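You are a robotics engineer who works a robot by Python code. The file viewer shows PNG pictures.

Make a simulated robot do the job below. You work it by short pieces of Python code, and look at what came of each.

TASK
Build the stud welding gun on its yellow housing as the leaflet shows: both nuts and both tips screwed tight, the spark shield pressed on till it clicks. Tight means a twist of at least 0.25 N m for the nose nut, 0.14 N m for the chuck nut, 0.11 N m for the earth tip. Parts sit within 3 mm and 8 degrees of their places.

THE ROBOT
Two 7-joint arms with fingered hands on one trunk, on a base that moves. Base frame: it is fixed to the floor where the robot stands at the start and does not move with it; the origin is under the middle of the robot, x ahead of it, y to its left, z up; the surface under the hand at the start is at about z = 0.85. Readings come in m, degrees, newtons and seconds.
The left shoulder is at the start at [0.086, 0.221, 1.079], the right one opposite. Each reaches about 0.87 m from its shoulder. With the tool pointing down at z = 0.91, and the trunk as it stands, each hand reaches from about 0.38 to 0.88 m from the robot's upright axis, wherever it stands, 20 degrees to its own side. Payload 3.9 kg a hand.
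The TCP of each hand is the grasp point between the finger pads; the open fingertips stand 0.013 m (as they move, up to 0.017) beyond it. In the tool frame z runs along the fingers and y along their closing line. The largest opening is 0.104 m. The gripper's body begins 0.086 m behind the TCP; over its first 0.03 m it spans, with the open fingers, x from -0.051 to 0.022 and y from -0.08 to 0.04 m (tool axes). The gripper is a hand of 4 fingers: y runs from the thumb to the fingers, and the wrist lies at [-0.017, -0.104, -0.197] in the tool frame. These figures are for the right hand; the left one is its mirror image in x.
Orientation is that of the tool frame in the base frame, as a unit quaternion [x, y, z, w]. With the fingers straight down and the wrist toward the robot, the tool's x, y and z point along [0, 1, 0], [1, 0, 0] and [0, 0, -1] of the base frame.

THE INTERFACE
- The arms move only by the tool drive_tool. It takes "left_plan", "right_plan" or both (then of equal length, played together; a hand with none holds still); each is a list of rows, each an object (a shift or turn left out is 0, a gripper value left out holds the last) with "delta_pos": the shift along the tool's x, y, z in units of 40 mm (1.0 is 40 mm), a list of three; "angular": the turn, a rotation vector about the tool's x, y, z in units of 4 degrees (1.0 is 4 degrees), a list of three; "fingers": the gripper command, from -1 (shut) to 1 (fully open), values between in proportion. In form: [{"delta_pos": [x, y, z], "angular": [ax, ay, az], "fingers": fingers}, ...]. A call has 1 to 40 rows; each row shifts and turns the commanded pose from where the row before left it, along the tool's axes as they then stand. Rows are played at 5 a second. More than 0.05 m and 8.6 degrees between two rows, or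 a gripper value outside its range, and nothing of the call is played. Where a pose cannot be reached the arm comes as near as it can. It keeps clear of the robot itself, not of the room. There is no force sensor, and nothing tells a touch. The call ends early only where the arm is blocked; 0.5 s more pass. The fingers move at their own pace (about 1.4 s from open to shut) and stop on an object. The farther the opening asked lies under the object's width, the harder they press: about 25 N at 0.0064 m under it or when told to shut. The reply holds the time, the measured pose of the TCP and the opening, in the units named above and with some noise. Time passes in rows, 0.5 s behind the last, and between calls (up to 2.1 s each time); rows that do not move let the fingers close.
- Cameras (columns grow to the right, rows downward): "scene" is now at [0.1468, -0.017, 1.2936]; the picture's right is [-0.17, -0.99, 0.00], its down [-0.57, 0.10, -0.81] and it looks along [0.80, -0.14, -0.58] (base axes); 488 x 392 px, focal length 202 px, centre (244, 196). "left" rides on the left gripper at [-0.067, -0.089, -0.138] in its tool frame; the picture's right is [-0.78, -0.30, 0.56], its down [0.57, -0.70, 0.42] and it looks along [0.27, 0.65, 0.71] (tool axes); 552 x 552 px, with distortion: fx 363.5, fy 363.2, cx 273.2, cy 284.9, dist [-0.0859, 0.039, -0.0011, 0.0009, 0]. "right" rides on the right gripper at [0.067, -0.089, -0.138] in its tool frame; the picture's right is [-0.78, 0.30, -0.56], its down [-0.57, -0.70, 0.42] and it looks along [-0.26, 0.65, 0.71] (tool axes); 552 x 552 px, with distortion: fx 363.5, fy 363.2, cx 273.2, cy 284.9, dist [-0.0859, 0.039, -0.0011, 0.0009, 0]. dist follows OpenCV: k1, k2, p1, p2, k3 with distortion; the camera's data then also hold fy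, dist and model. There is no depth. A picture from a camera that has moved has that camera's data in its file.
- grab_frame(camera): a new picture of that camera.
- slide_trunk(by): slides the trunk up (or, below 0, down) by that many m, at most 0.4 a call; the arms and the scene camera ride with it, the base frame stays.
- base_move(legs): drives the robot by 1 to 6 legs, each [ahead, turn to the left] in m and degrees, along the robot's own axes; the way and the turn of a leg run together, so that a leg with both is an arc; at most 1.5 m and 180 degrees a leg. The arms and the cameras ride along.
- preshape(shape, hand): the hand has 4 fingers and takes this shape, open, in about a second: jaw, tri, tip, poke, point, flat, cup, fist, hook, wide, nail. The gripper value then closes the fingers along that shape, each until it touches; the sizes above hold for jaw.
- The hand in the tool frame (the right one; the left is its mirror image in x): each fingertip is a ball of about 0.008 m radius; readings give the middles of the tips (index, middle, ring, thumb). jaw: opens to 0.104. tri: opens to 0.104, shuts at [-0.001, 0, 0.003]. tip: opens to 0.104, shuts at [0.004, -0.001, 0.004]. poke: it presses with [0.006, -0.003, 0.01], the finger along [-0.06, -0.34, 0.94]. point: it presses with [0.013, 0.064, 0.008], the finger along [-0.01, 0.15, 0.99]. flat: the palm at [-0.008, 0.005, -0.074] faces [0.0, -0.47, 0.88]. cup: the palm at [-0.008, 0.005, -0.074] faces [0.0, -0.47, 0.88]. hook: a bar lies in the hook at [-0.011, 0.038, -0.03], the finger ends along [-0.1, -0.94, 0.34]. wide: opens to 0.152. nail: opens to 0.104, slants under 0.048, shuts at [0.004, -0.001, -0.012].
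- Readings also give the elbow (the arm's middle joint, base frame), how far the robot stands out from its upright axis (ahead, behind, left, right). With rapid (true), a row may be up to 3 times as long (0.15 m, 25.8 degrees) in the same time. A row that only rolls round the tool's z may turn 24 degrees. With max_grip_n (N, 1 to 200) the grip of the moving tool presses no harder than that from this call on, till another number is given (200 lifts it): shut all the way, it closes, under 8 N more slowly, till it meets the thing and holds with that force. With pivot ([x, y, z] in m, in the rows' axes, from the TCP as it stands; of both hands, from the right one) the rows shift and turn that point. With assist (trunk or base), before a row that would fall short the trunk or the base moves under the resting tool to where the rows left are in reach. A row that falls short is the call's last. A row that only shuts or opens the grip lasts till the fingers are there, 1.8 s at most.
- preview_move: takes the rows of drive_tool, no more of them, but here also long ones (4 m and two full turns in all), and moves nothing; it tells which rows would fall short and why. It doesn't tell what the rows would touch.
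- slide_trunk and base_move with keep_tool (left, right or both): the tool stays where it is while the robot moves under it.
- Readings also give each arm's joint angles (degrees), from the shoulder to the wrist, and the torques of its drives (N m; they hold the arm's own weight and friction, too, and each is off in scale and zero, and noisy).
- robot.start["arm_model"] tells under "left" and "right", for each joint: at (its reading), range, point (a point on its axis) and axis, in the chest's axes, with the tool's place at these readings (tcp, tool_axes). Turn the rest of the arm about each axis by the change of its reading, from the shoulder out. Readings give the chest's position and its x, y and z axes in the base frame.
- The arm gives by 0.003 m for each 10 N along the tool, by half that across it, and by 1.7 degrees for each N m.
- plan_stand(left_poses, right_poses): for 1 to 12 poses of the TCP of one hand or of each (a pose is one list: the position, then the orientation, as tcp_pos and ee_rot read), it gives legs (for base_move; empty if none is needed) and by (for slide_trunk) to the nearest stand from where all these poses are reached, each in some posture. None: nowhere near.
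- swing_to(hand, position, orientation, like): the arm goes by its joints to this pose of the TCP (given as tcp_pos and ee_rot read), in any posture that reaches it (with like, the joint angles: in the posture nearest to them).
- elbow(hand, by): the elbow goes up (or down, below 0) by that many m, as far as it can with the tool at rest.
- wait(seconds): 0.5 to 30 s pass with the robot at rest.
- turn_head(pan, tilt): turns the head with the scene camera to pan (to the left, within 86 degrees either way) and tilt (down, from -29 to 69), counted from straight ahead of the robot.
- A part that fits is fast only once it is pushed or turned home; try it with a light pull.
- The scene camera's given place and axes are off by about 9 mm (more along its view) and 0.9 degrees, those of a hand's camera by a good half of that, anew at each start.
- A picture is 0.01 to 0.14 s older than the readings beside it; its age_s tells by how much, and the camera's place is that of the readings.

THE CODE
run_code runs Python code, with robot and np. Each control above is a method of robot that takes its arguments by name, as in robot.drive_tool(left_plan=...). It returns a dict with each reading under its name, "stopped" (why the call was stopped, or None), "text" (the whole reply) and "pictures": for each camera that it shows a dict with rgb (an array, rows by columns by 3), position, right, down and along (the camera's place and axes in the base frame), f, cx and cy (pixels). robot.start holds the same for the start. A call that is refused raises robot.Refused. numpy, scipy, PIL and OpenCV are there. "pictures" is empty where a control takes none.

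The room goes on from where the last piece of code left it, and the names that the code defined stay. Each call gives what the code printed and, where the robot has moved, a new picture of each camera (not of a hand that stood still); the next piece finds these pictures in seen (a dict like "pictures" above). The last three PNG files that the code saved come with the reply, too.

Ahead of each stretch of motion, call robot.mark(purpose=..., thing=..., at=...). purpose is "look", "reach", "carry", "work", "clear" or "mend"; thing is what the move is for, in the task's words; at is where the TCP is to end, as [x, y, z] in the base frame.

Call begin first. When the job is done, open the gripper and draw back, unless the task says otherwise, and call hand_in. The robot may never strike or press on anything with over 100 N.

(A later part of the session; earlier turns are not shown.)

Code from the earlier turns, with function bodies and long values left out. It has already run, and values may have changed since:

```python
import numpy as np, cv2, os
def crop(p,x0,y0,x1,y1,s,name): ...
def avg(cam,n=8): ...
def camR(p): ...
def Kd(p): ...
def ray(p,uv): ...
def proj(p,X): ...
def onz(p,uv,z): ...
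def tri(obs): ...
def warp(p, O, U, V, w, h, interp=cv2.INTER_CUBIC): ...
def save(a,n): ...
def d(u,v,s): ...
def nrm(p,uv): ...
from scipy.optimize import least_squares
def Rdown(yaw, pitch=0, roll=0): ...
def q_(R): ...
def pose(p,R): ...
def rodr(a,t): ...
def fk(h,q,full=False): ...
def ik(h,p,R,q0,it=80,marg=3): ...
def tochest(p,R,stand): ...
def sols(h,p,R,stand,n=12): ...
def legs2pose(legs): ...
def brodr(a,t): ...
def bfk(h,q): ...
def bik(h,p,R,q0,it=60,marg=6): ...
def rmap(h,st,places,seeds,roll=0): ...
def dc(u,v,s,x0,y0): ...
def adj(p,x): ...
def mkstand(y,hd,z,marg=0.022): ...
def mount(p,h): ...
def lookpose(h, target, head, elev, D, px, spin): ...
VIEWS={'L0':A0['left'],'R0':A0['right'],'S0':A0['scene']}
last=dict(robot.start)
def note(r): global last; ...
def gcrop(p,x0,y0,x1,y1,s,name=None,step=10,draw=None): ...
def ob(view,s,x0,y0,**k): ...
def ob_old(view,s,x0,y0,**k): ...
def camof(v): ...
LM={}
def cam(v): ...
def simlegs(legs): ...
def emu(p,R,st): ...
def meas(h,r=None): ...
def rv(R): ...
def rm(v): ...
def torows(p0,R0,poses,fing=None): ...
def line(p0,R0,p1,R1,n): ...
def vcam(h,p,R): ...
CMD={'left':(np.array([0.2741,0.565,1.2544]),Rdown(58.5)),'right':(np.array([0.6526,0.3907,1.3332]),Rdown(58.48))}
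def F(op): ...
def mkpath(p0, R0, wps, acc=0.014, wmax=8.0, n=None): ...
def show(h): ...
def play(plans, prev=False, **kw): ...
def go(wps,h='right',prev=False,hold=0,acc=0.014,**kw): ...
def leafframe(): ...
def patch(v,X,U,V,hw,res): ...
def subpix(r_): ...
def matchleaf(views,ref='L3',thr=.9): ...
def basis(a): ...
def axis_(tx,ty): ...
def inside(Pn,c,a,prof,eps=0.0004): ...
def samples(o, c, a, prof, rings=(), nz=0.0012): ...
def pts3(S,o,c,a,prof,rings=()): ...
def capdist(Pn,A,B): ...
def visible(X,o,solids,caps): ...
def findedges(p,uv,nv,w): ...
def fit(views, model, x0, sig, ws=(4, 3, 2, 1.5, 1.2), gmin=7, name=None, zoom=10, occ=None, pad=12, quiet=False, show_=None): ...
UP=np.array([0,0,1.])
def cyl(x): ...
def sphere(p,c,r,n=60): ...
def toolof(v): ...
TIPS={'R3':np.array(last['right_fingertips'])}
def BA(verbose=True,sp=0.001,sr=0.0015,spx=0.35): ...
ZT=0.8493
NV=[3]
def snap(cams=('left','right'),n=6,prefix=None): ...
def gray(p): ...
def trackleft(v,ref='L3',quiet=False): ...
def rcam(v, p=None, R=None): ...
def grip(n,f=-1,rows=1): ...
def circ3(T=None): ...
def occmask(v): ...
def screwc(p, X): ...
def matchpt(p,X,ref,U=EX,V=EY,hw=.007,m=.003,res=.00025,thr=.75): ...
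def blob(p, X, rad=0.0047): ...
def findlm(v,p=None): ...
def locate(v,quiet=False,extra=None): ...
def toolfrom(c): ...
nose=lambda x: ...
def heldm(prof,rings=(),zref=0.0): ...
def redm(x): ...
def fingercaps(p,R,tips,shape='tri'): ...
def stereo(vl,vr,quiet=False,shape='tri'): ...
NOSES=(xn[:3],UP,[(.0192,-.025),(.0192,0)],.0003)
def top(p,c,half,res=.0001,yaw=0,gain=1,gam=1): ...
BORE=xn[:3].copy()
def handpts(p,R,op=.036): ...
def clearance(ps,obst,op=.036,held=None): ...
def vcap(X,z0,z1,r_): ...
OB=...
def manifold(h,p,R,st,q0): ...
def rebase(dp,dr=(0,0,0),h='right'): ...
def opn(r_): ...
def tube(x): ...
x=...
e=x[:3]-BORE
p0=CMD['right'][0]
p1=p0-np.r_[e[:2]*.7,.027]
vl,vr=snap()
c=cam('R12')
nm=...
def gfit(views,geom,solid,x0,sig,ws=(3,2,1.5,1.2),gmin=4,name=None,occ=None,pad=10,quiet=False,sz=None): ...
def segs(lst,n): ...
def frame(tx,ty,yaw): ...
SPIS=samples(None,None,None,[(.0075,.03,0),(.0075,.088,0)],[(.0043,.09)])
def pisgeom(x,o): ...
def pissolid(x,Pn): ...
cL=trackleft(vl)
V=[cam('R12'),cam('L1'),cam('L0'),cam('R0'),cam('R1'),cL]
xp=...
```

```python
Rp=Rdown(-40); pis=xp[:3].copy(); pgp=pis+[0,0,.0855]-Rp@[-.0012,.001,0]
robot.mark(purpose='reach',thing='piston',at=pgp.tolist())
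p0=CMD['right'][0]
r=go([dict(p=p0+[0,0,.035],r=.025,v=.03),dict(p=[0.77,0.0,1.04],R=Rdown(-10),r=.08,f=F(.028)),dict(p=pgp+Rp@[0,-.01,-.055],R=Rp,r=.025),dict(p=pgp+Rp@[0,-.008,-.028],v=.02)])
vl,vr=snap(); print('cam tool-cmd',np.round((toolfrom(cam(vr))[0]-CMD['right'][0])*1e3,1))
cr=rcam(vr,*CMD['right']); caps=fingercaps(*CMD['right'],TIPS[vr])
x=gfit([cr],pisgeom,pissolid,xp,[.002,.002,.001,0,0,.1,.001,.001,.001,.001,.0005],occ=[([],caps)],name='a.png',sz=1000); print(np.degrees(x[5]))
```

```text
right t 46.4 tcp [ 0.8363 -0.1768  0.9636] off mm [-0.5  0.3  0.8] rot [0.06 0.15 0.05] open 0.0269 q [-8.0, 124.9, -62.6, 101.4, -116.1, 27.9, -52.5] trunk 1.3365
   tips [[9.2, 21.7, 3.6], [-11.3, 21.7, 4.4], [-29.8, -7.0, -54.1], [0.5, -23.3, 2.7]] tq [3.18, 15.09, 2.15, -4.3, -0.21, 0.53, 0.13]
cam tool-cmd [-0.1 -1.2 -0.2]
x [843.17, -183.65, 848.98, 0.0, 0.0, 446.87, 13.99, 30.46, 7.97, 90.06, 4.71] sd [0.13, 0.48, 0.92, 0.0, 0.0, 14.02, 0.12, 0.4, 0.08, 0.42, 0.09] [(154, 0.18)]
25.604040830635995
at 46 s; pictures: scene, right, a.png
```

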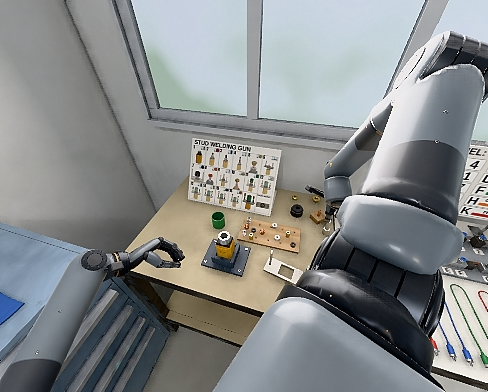

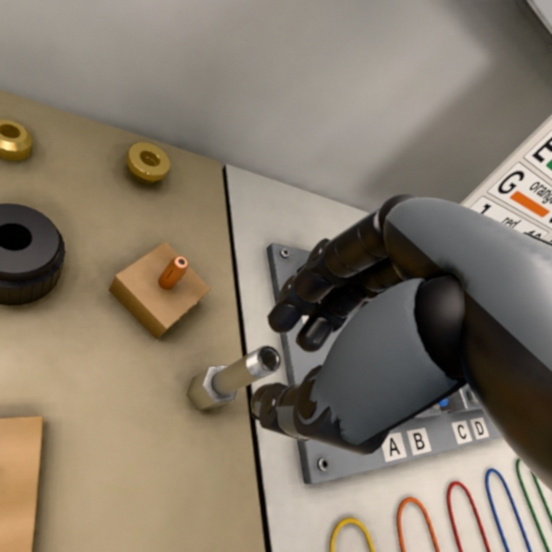

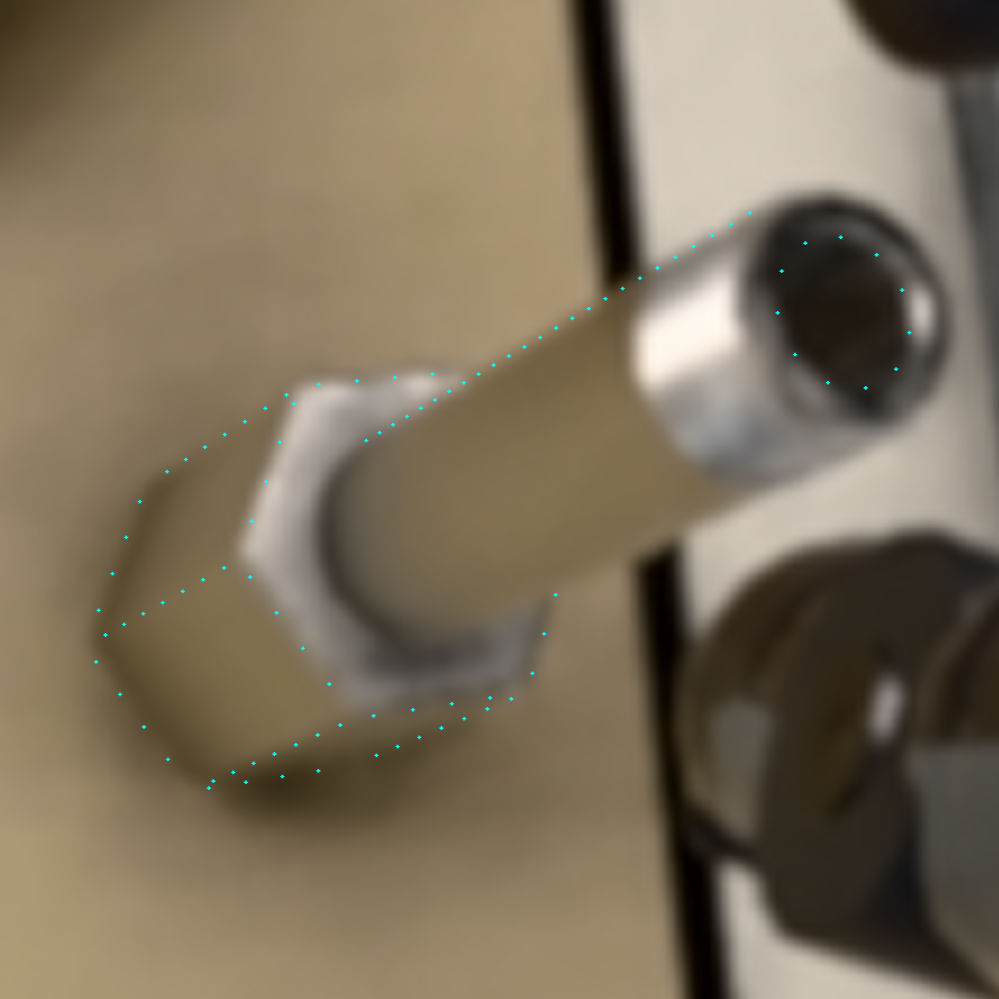

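```python
xp2=x.copy(); pg=np.r_[(x[:2]+xp[:2])/2,ZT+.084]-Rp@[-.0012,.001,0]
r=go([dict(p=pg+[0,0,.018],r=.01,v=.018),dict(p=pg,v=.012)])
r=grip(16,F(opn(.008)-.0045)); print(circ3())
vl,vr=snap(); cr=rcam(vr,*CMD['right']); caps=fingercaps(*CMD['right'],TIPS[vr]); cl=trackleft(vl)
x=gfit([cr,cl],pisgeom,pissolid,np.r_[xp2[:6],.0139,.0305,.0079,.090,.0046],[.002,.002,.001,.02,.02,.1,0,0,0,0,0],occ=[([],caps)]*2,name='a.png'); print(np.degrees(x[3:6]))
```

```text
right t 47.5 tcp [ 0.8433 -0.1824  0.9337] off mm [ 0.2 -0.2  0.4] rot [0.06 0.15 0.05] open 0.0269 q [-8.1, 118.4, -61.7, 96.7, -119.7, 29.5, -51.6] trunk 1.3365
   tips [[9.2, 21.7, 3.6], [-11.3, 21.7, 4.4], [-29.8, -7.0, -54.1], [0.5, -23.3, 2.7]] tq [3.26, 16.58, 2.03, -3.61, -0.17, 0.45, 0.07]
right t 49.0 tcp [ 0.8437 -0.1824  0.9339] off mm [ 0.6 -0.2  0.6] rot [0.   0.   0.16] open 0.0077 q [-8.1, 118.4, -61.7, 96.8, -119.9, 29.6, -51.5] trunk 1.3365
   tips [[8.3, 9.2, 4.1], [-11.0, 9.9, 4.0], [-29.7, -6.8, -61.6], [0.3, -11.3, 2.4]] tq [3.13, 16.49, 2.1, -3.61, -0.09, 0.42, 0.09]
(array([-0.00165024,  0.00127204,  0.0035    ]), np.float64(0.012722409522000794))
left drift 27 [-0.01 -0.23  0.21] [-0.061 -0.092 -0.011] px at nose [ 0.7  -0.14] rms 0.1
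x [842.6, -184.58, 850.16, -5.2, 15.02, 428.2, 13.9, 30.5, 7.9, 90.0, 4.6] sd [0.13, 0.23, 0.42, 2.93, 3.79, 12.99, 0.0, 0.0, 0.0, 0.0, 0.0] [(125, 0.3), (155, 0.47)]
[-0.29807633  0.86079302 24.53385016]
at 49 s; pictures: scene, right, a.png
```

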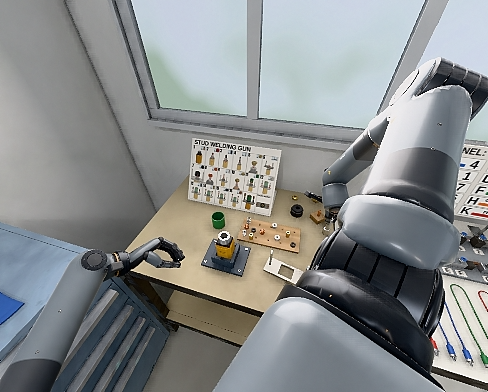

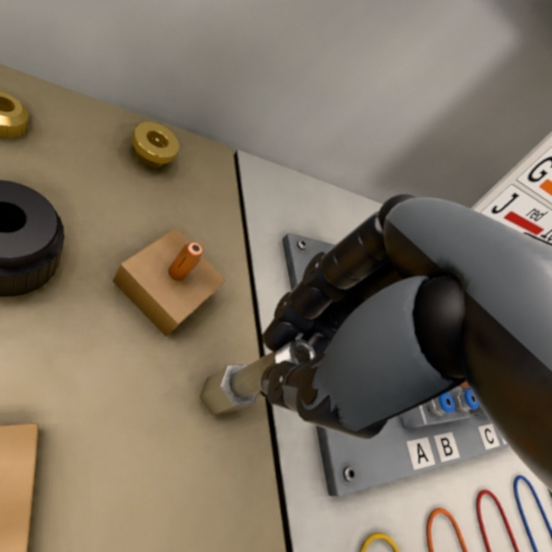

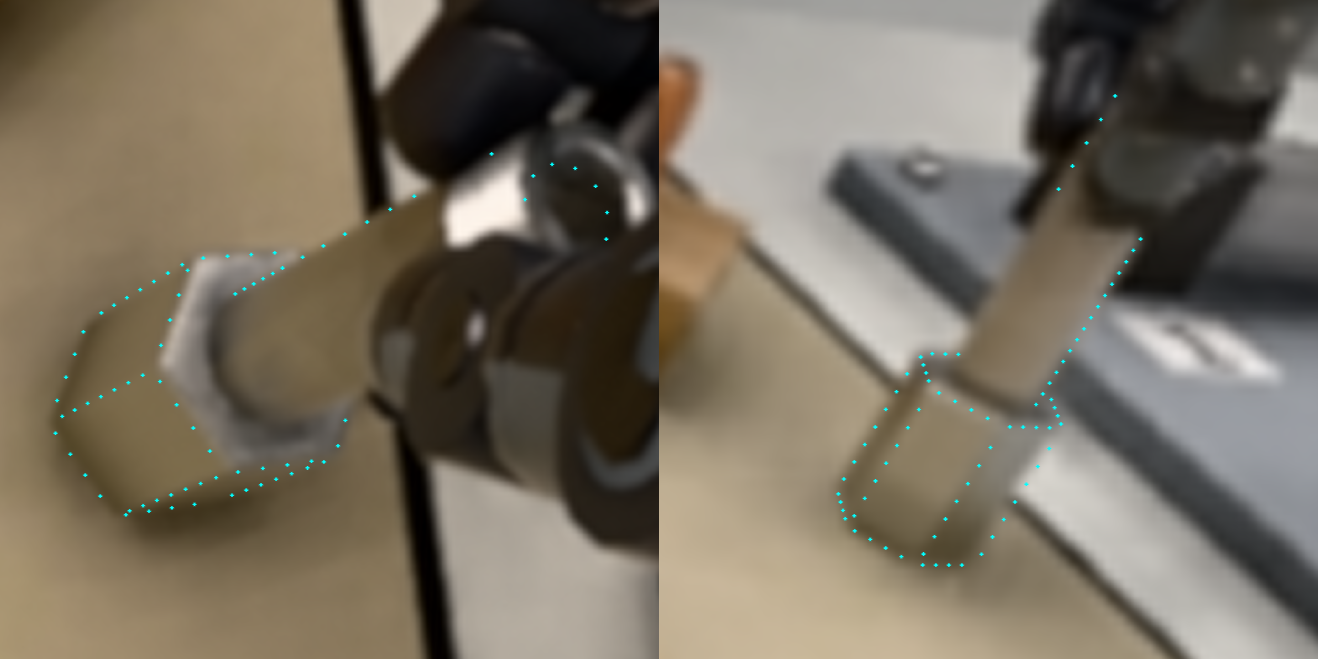

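```python
pt,Rt=CMD['right']; xin=Rt.T@(np.r_[x[:2],ZT]-pt); print(xin)
Rh=Rdown(45.5); ph=BORE+[0,0,.007]-Rh@xin
robot.mark(purpose='carry',thing='piston',at=(ph-[0,0,.05]).tolist())
p0=CMD['right'][0]
wps=[dict(p=p0+[0,0,.07],r=.04,v=.025),dict(p=[0.78,0.0,1.10],R=Rdown(-5),r=.08),dict(p=ph+[0,0,.028],R=Rh,r=.02),dict(p=ph,v=.012)]
print(clearance(mkpath(*CMD['right'],wps,n=60)[0],OB,.016,held=(.092,.014)))
r=go(wps,acc=.011)
vl,vr=snap(); cl,cr,pt,Rt,caps=stereo(vl,vr,True)
x=gfit([cl,cr],pisgeom,pissolid,np.r_[pt+Rt@xin,0,0,np.radians(50.5),.0139,.0305,.0079,.090,.0046],[.002,.002,.002,.03,.03,.1,0,0,0,0,0],ws=(4,3,2,1.5,1.2),occ=[([NOSES],caps)]*2,name='a.png'); print(np.round((x[:3]-BORE)*1e3,2),np.degrees(x[3:6]))
```

```text
[-0.00215667  0.00120367  0.084     ]
{'postL': np.float64(94.8), 'postR': np.float64(163.2), 'orange': np.float64(109.4)}
right t 53.3 tcp [0.6799 0.2116 1.0773] off mm [-0.5  0.7  0. ] rot [ 0.04  0.11 -0.17] open 0.0078 q [27.9, 121.2, -46.5, 131.6, -115.5, 36.5, -113.2] trunk 1.3346
   tips [[8.3, 9.2, 4.1], [-11.0, 9.9, 4.0], [-30.5, -5.2, -63.8], [-0.9, -12.4, 3.8]] tq [6.85, 10.24, 6.99, -2.37, 0.17, -0.51, 0.16]
tool-cmd [-0.11  0.06 -0.77] [ 0.01 -0.04 -0.15]
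x [682.47, 209.41, 993.94, 5.96, 11.33, 898.91, 13.9, 30.5, 7.9, 90.0, 4.6] sd [0.1, 0.08, 0.09, 1.78, 1.7, 8.59, 0.0, 0.0, 0.0, 0.0, 0.0] [(175, 0.32), (143, 0.38)]
[-0.31 -0.86  7.64] [ 0.34129637  0.64889363 51.5035404 ]
at 53 s; pictures: scene, right, a.png
```

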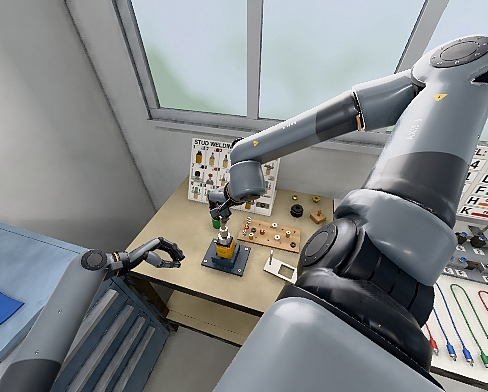

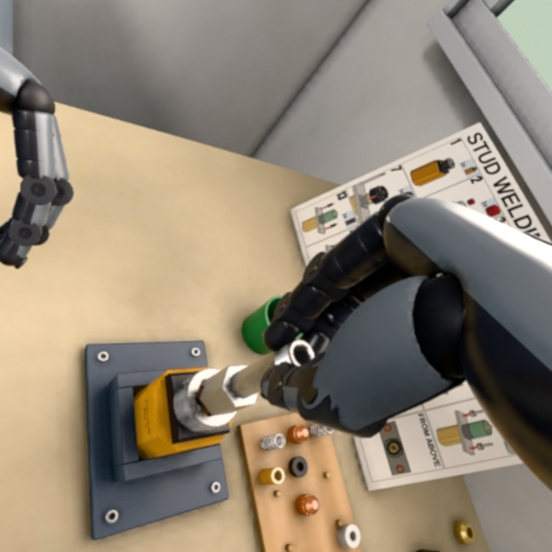

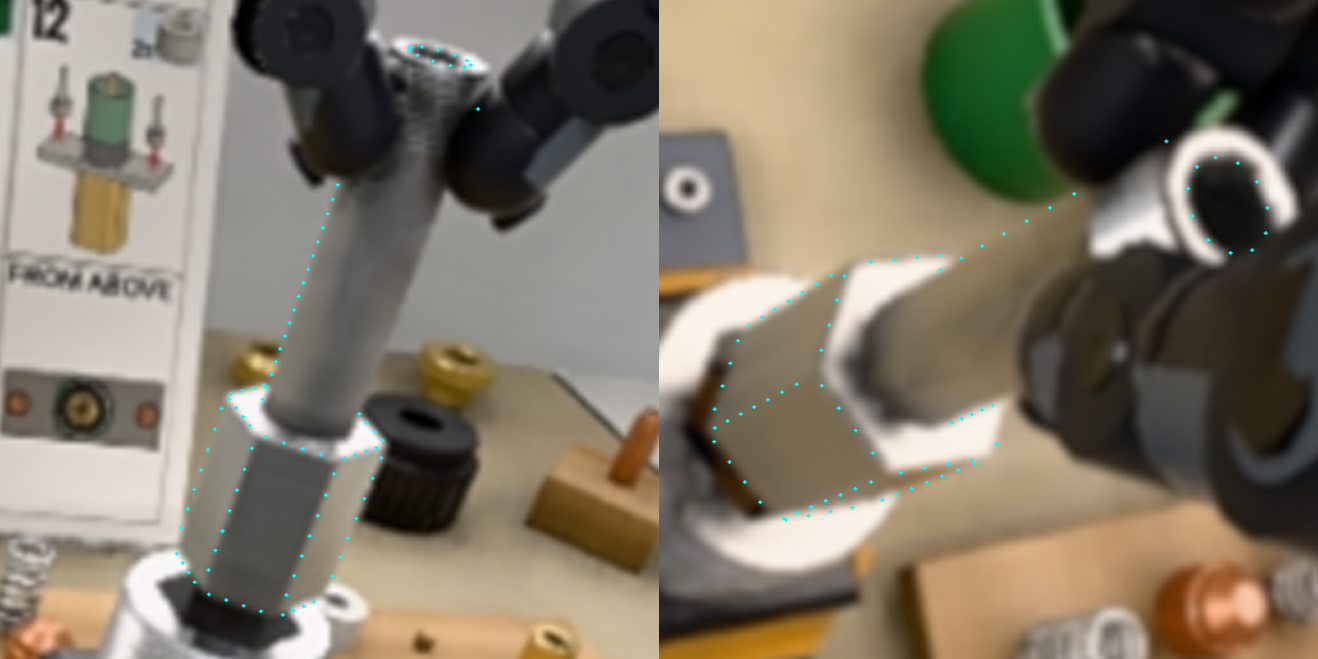

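```python
x=gfit([cl,cr],pisgeom,pissolid,x,[.002,.002,.002,.03,.03,.1,.0005,.001,.0005,.001,.0005],ws=(1.5,1.2,1),occ=[([NOSES],caps)]*2); print(np.round((x[:3]-BORE)*1e3,2),np.degrees(x[3:6]))
def align(c,tilt,target,dyaw=0):
    a=axis_(*tilt); Rc=rodr([0,0,1.],np.radians(dyaw))@rm(np.cross(a,UP)); p,R=CMD['right']
    return np.array(target)+Rc@(p-c),Rc@R
p1,R1=align(x[:3],x[3:5],BORE+[0,0,.0015],50.55-np.degrees(x[5]))
xin=Rt.T@(x[:3]-pt); xd=x.copy()
r=go(dict(p=p1,R=R1,v=.004))
vl,vr=snap(); cl,cr,pt,Rt,caps=stereo(vl,vr,True)
x=gfit([cl,cr],pisgeom,pissolid,np.r_[pt+Rt@xin,0,0,np.radians(50.5),xd[6:]],[.002,.002,.002,.03,.03,.1,0,0,0,0,0],ws=(2,1.5,1.2,1),occ=[([NOSES],caps)]*2,name='a.png'); print(np.round((x[:3]-BORE)*1e3,2),np.degrees(x[3:6]))
hexb=np.array([BORE+.0143*np.array([np.cos(a),np.sin(a),0]) for a in np.radians(50.55+60*np.arange(7))]); HB=segs([(hexb[i],hexb[i+1]) for i in range(6)],[6]*6)[0]
u=proj(cl,BORE); a=gcrop(cl,u[0]-30,u[1]-35,u[0]+30,u[1]+25,11,draw=[(proj(cl,HB),(255,0,255))]); u=proj(cr,BORE); b=gcrop(cr,u[0]-30,u[1]-30,u[0]+30,u[1]+30,11,draw=[(proj(cr,HB),(255,0,255))]); save(np.hstack([a[:655],b[:655]]),'b.png')
```

```text
x [682.05, 209.49, 994.17, 9.51, 10.42, 884.35, 13.61, 30.62, 7.72, 89.87, 4.63] sd [0.12, 0.07, 0.22, 2.32, 1.47, 7.26, 0.06, 0.24, 0.06, 0.25, 0.09] [(172, 0.18), (141, 0.2)]
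[-0.73 -0.78  7.87] [ 0.5449649   0.596842   50.66951025]
right t 54.2 tcp [0.6796 0.2125 1.0707] off mm [-0.7  1.7 -0.2] rot [0.06 0.03 0.06] open 0.0079 q [27.5, 120.4, -46.8, 132.2, -119.4, 36.7, -110.1] trunk 1.3346
   tips [[7.8, 10.8, 4.4], [-11.1, 11.6, 3.8], [-30.5, -5.2, -63.8], [0.8, -11.6, 2.2]] tq [7.61, 9.98, 7.37, -2.21, 0.22, -0.35, 0.05]
tool-cmd [ 0.05  0.11 -0.38] [-0.1  -0.19 -0.02]
x [680.36, 210.71, 988.58, 32.43, 0.15, 861.24, 13.61, 30.62, 7.72, 89.87, 4.63] sd [0.1, 0.06, 0.09, 1.95, 1.61, 6.9, 0.0, 0.0, 0.0, 0.0, 0.0] [(156, 0.27), (143, 0.24)]
[-2.42  0.44  2.28] [1.85806824e+00 8.44176992e-03 4.93453855e+01]
at 54 s; pictures: scene, right, a.png, b.png
```

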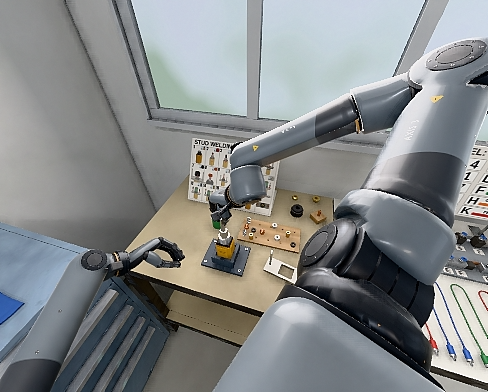

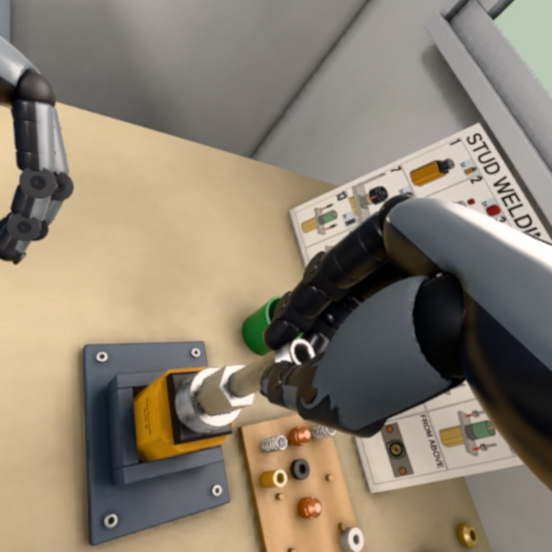

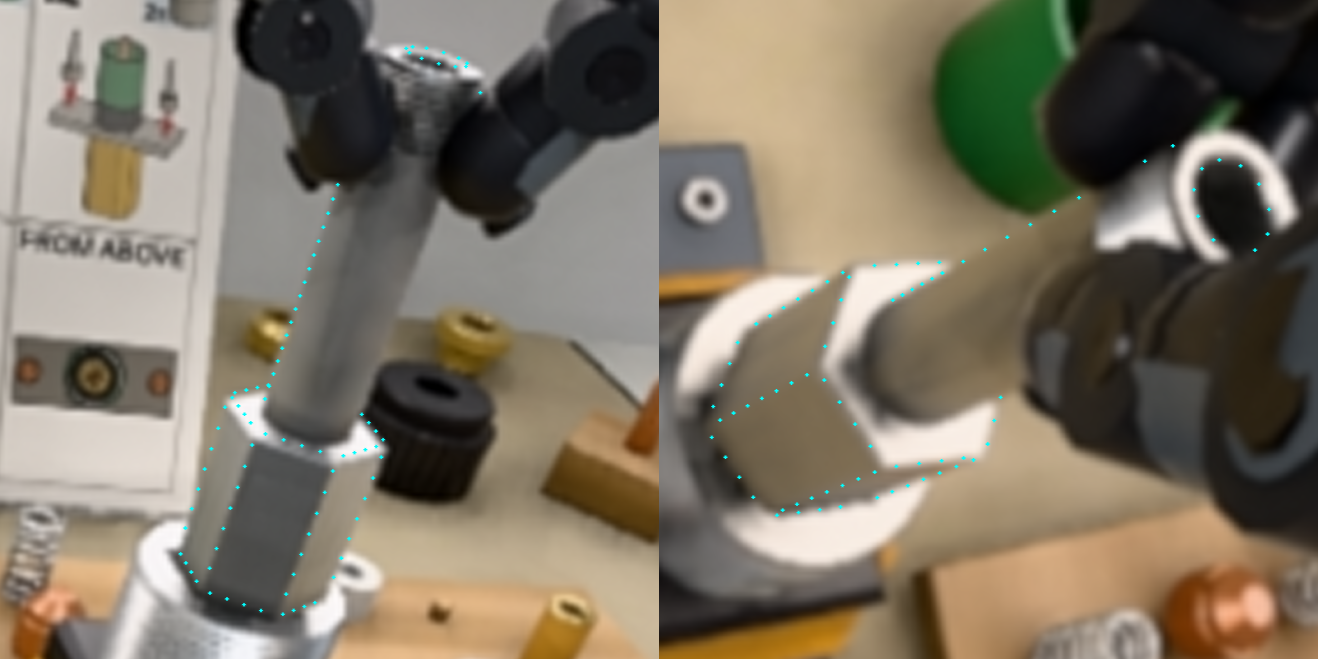

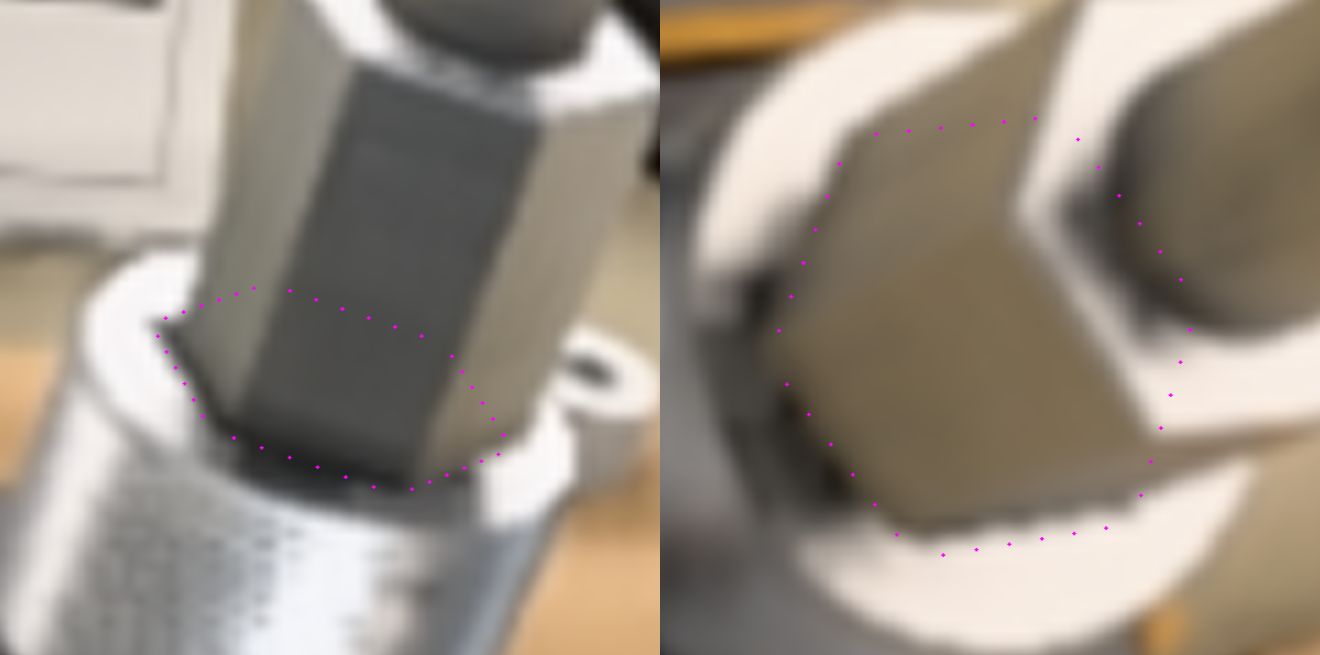

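```python
def mpis(x,name='a.png'):
    global cl,cr,pt,Rt,caps,vl,vr
    vl,vr=snap(); cl,cr,pt,Rt,caps=stereo(vl,vr,True)
    x=gfit([cl,cr],pisgeom,pissolid,x,[.002,.002,.002,.03,.03,.1,0,0,0,0,0],ws=(3,2,1.5,1.2,1),occ=[([NOSES],caps)]*2,name=name,quiet=True)
    print('foot',np.round((x[:3]-BORE)*1e3,2),'tilt/turn',np.round(np.degrees(x[3:6]),2),'in tool',np.round(Rt.T@(x[:3]-pt)*1e3,2)); return x
print('before',np.round(xin*1e3,2),'after',np.round(Rt.T@(x[:3]-pt)*1e3,2))
x=mpis(x)
a=gcrop(VIEWS['R%d'%(NV[0]-2)],250,300,340,420,5);b=gcrop(VIEWS['R%d'%(NV[0]-1)],250,300,340,420,5);c=gcrop(VIEWS[vr],250,300,340,420,5); save(np.hstack([a,b,c]),'b.png')
```

```text
before [-2.27  0.14 82.36] after [ 0.09 -1.43 81.95]
tool-cmd [ 0.05  0.11 -0.38] [-0.1  -0.19 -0.02]
foot [-2.45  0.44  2.27] tilt/turn [1.880e+00 1.000e-02 4.927e+01] in tool [ 0.12 -1.46 81.95]
at 54 s; pictures: a.png, b.png
```

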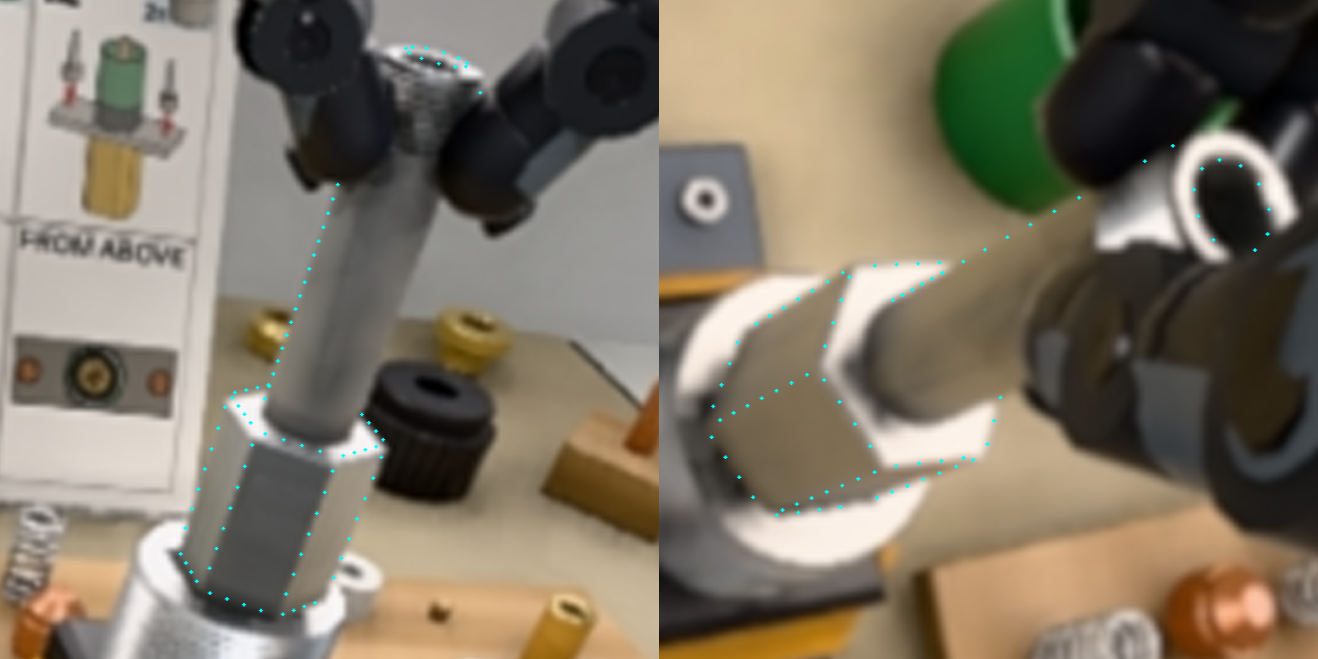

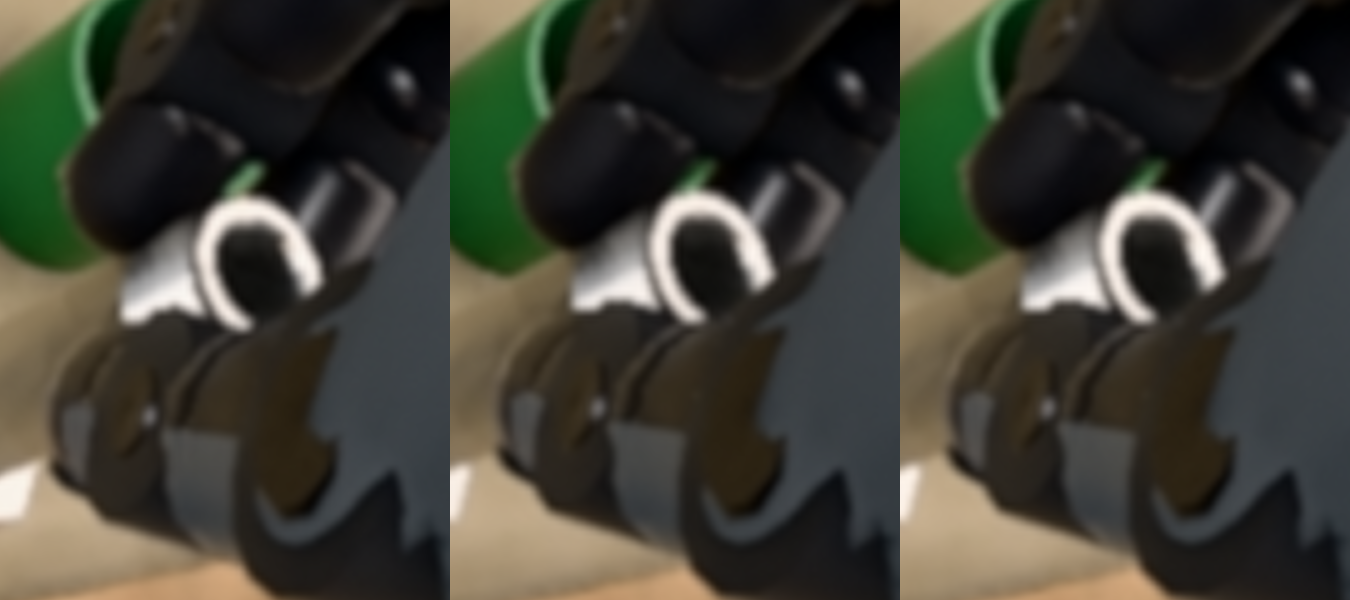

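```python
p1,R1=align(x[:3],x[3:5],BORE+[0,0,.0022],50.55-np.degrees(x[5]))
xin=Rt.T@(x[:3]-pt)
r=go(dict(p=p1,R=R1,v=.001,w=.8))
x=mpis(np.r_[BORE+[0,0,.0022],0,0,np.radians(50.5),xd[6:]])
```

```text
right t 55.5 tcp [0.6794 0.2105 1.0696] off mm [-0.7  0.2 -1.2] rot [-0.36  0.07  0.1 ] open 0.0085 q [27.5, 120.4, -46.6, 133.2, -122.1, 37.2, -109.3] trunk 1.3346
   tips [[8.5, 9.8, 4.9], [-10.7, 11.1, 3.4], [-30.5, -5.2, -63.8], [-0.2, -12.2, 1.9]] tq [6.92, 9.28, 7.25, -2.53, 0.23, -0.29, 0.04]
tool-cmd [ 0.23 -0.58 -1.49] [-0.31 -0.06  0.06]
foot [ 0.19 -1.9   0.87] tilt/turn [ 0.12  0.69 51.27] in tool [-0.64 -1.98 82.17]
at 55 s; pictures: scene, a.png
```

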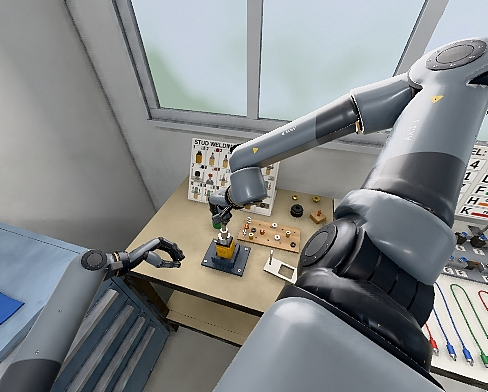

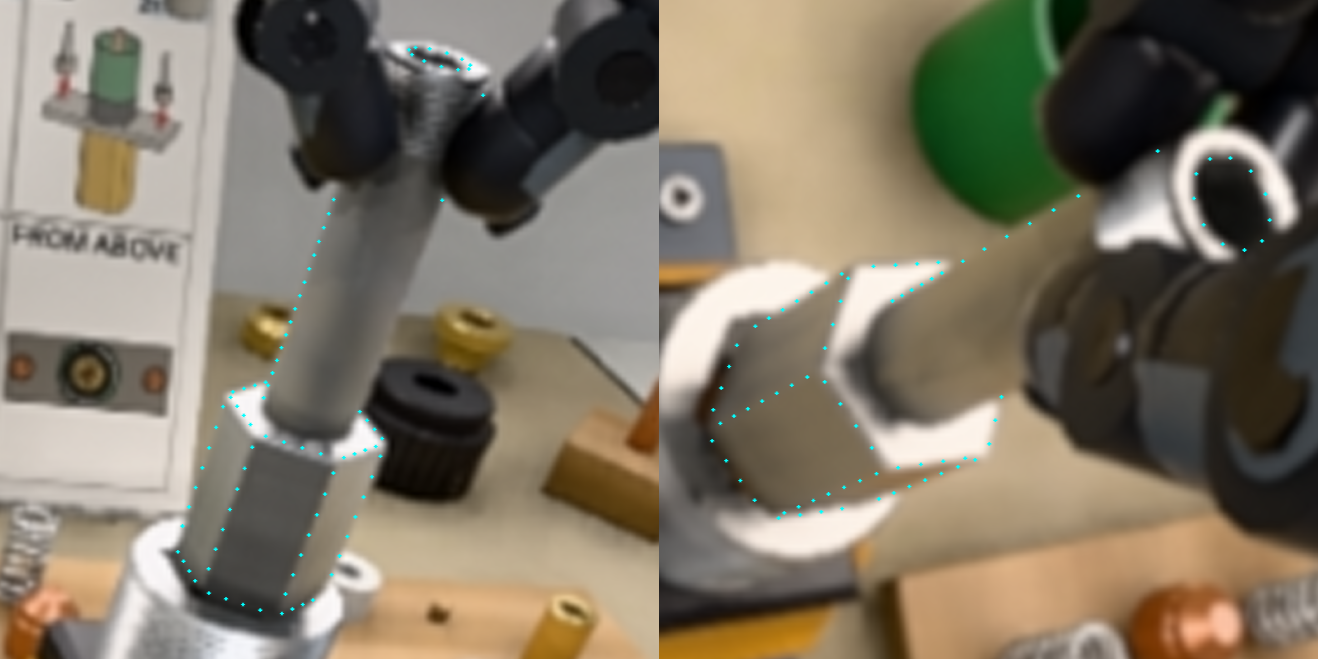

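```python
e=x[:3]-BORE
r=go(dict(p=CMD['right'][0]+[-e[0],-e[1],.0004],v=.001))
x=mpis(np.r_[BORE+[0,0,.0013],x[3:]])
```

```text
right t 56.4 tcp [0.6802 0.213  1.0705] off mm [ 0.3  0.8 -0.7] rot [-0.36  0.07  0.1 ] open 0.0085 q [27.6, 119.8, -46.3, 132.9, -121.9, 37.8, -109.6] trunk 1.3346
   tips [[8.2, 10.0, 2.8], [-10.7, 11.1, 3.4], [-30.5, -5.2, -63.8], [-0.2, -12.2, 1.9]] tq [7.37, 9.67, 7.45, -2.7, 0.06, -0.3, 0.09]
tool-cmd [ 0.01 -0.1  -1.46] [-0.33  0.    0.07]
foot [1.07 1.15 1.23] tilt/turn [-1.07  0.1  51.81] in tool [-1.18 -0.54 82.3 ]
at 56 s; pictures: scene, a.png
```

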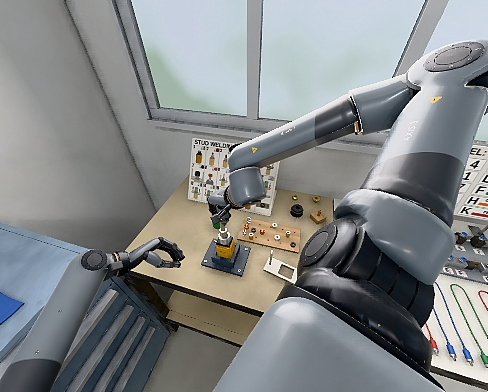

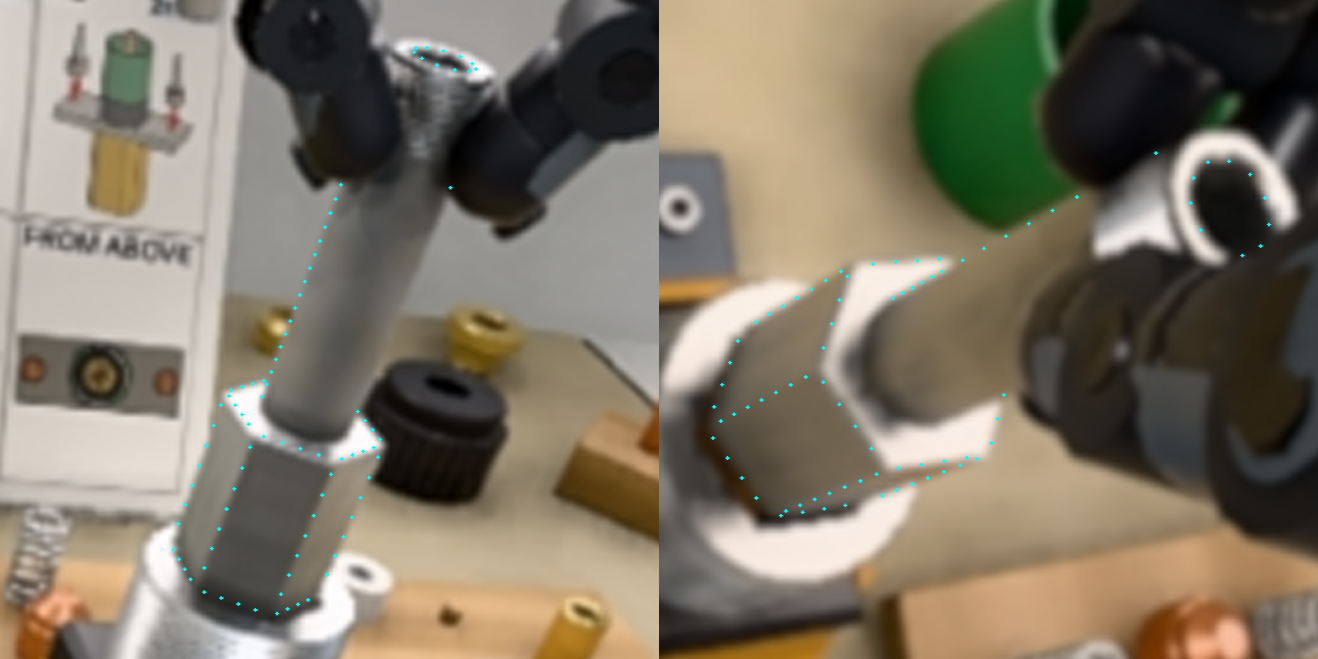

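```python
e=x[:3]-BORE
r=go(dict(p=CMD['right'][0]+[-e[0]*.6,-e[1]*.6,.0003],v=.001,f=-1),hold=4,max_grip_n=12)
x=mpis(np.r_[BORE+[0,0,.0015],x[3:]])
```

```text
right t 57.8 tcp [0.6794 0.2126 1.0707] off mm [ 0.1  1.1 -0.8] rot [-0.36  0.07  0.1 ] open 0.0085 q [27.5, 120.1, -46.4, 133.1, -122.0, 37.6, -109.4] trunk 1.3346
   tips [[8.2, 10.0, 2.8], [-11.4, 11.5, 3.3], [-30.5, -5.2, -63.8], [-0.2, -12.2, 1.9]] tq [7.3, 9.32, 7.19, -2.33, 0.18, -0.35, 0.06]
tool-cmd [ 0.55 -0.46 -1.42] [-0.32  0.01  0.05]
foot [-0.13 -0.14  1.39] tilt/turn [-0.06  0.45 51.39] in tool [-0.54 -1.47 82.43]
at 58 s; pictures: scene, a.png
```

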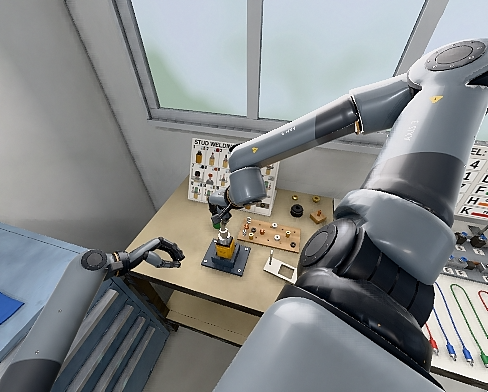

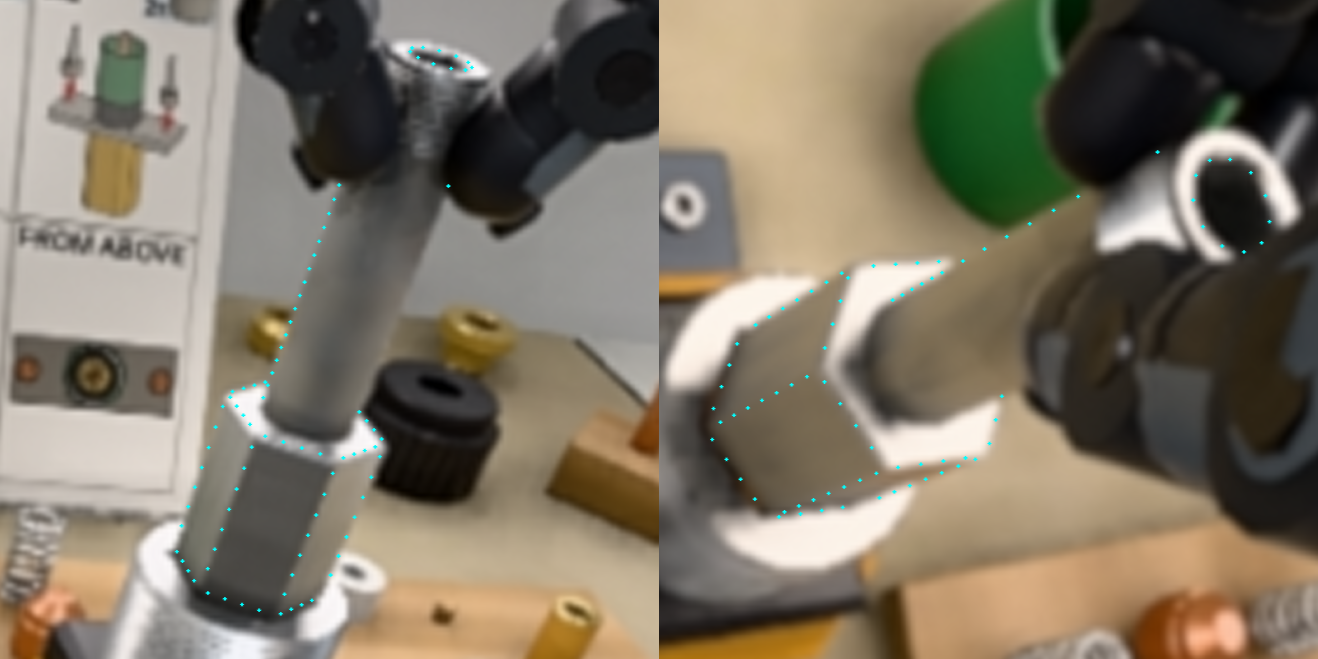

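```python
r=go(dict(p=CMD['right'][0]+[0,0,-.0055],v=.002))
x=mpis(np.r_[BORE+[0,0,-.003],x[3:]])
```

```text
right t 58.6 tcp [0.6804 0.2131 1.0673] off mm [1.1 1.6 1.3] rot [-0.36  0.07  0.1 ] open 0.0085 q [27.2, 119.2, -46.5, 133.0, -123.2, 37.9, -108.7] trunk 1.3346
   tips [[8.2, 10.0, 2.8], [-11.4, 11.5, 3.3], [-30.5, -5.2, -63.8], [-0.2, -12.2, 1.9]] tq [7.31, 9.56, 6.93, -1.95, 0.09, -0.26, 0.12]
tool-cmd [ 0.47 -0.16 -0.45] [-0.34  0.01  0.06]
foot [-0.4   0.17 -3.  ] tilt/turn [ 0.1   0.41 51.05] in tool [-0.39 -1.56 82.28]
at 59 s; pictures: scene, right, a.png
```

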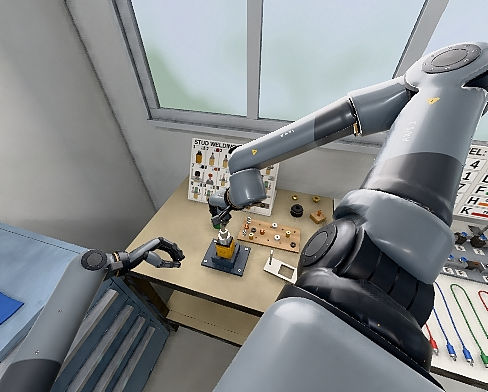

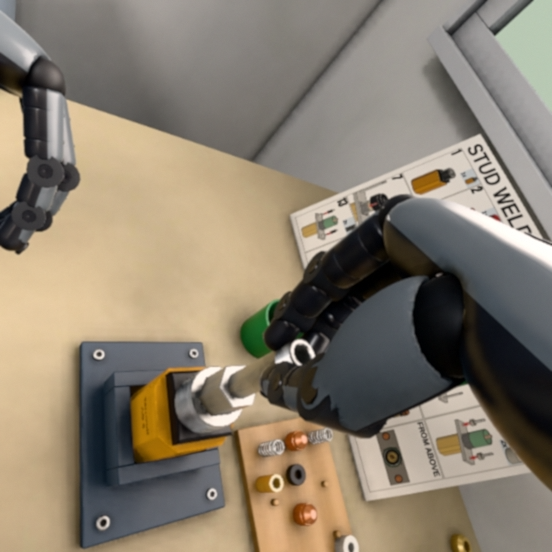

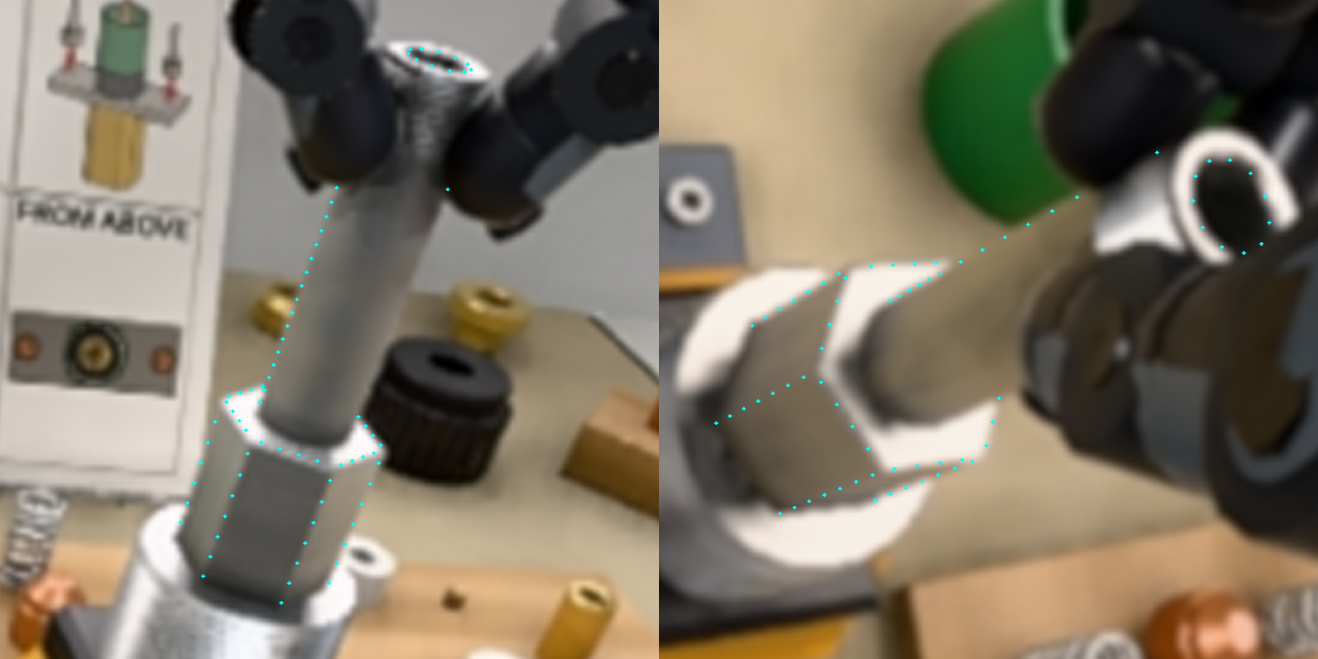

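```python
r=go(dict(p=CMD['right'][0]+[0,0,-.034],v=.008))
if abs(last['right_tcp_pos'][2]-CMD['right'][0][2])<.003:
    robot.mark(purpose='clear',thing='piston',at=CMD['right'][0].tolist())
    r=note(robot.drive_tool(right_plan=[{'fingers':F(.032)}])); show('right')
vl,vr=snap(); cl,cr,pt,Rt,caps=stereo(vl,vr,True)
gcrop(VIEWS[vl],310,130,430,290,6,'b.png')
def shaft(x): return x[:3],axis_(x[3],x[4]),[(x[5],-.04,0),(x[5],-.001,0),(x[5]-.001,0)],[(x[6],0)]
for z0 in [1.024,1.03,1.036]:
    xs=fit([cl,cr],shaft,np.r_[BORE[:2],z0,0,0,.0078,.0046],[.001,.001,.004,.01,.01,.0003,.0003],occ=[([NOSES],caps)]*2,name='a%d.png'%(z0>1.025))
```

```text
right t 60.6 tcp [0.6787 0.2115 1.0337] off mm [-0.6 -0.   1.7] rot [-0.36  0.07  0.1 ] open 0.0085 q [24.8, 113.3, -48.0, 131.8, -132.2, 39.8, -104.0] trunk 1.3346
   tips [[8.2, 10.0, 2.8], [-11.4, 11.5, 3.3], [-30.5, -5.2, -63.8], [-0.2, -12.2, 1.9]] tq [7.81, 10.82, 7.46, -1.12, 0.02, -0.21, 0.09]
right t 62.2 tcp [0.6781 0.2122 1.0317] off mm [-1.2  0.7 -0.3] rot [-0.36  0.07  0.1 ] open 0.0324 q [24.9, 113.4, -48.0, 131.9, -132.1, 39.8, -104.1] trunk 1.3346
   tips [[9.4, 22.8, 3.6], [-11.0, 24.1, 2.9], [-30.3, -7.0, -54.6], [0.4, -24.5, 2.8]] tq [6.83, 9.83, 6.73, -1.53, 0.15, -0.18, 0.06]
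tool-cmd [-0.61 -0.79  0.4 ] [-0.35 -0.07  0.03]
x [682.41, 210.75, 1026.81, 1.48, 0.06, 7.85, 4.46] sd [0.17, 0.08, 0.16, 6.55, 3.83, 0.05, 0.14] [(98, 0.34), (72, 0.28)]
x [682.5, 210.77, 1031.46, -3.55, 3.92, 8.03, 5.11] sd [0.13, 0.06, 0.13, 5.58, 3.16, 0.05, 0.07] [(111, 0.42), (99, 0.33)]
x [682.14, 210.61, 1034.18, -3.01, -5.85, 7.77, 5.09] sd [0.16, 0.08, 0.16, 5.96, 3.54, 0.05, 0.11] [(80, 0.25), (79, 0.39)]
at 62 s; pictures: scene, right, b.png, a0.png, a1.png
```

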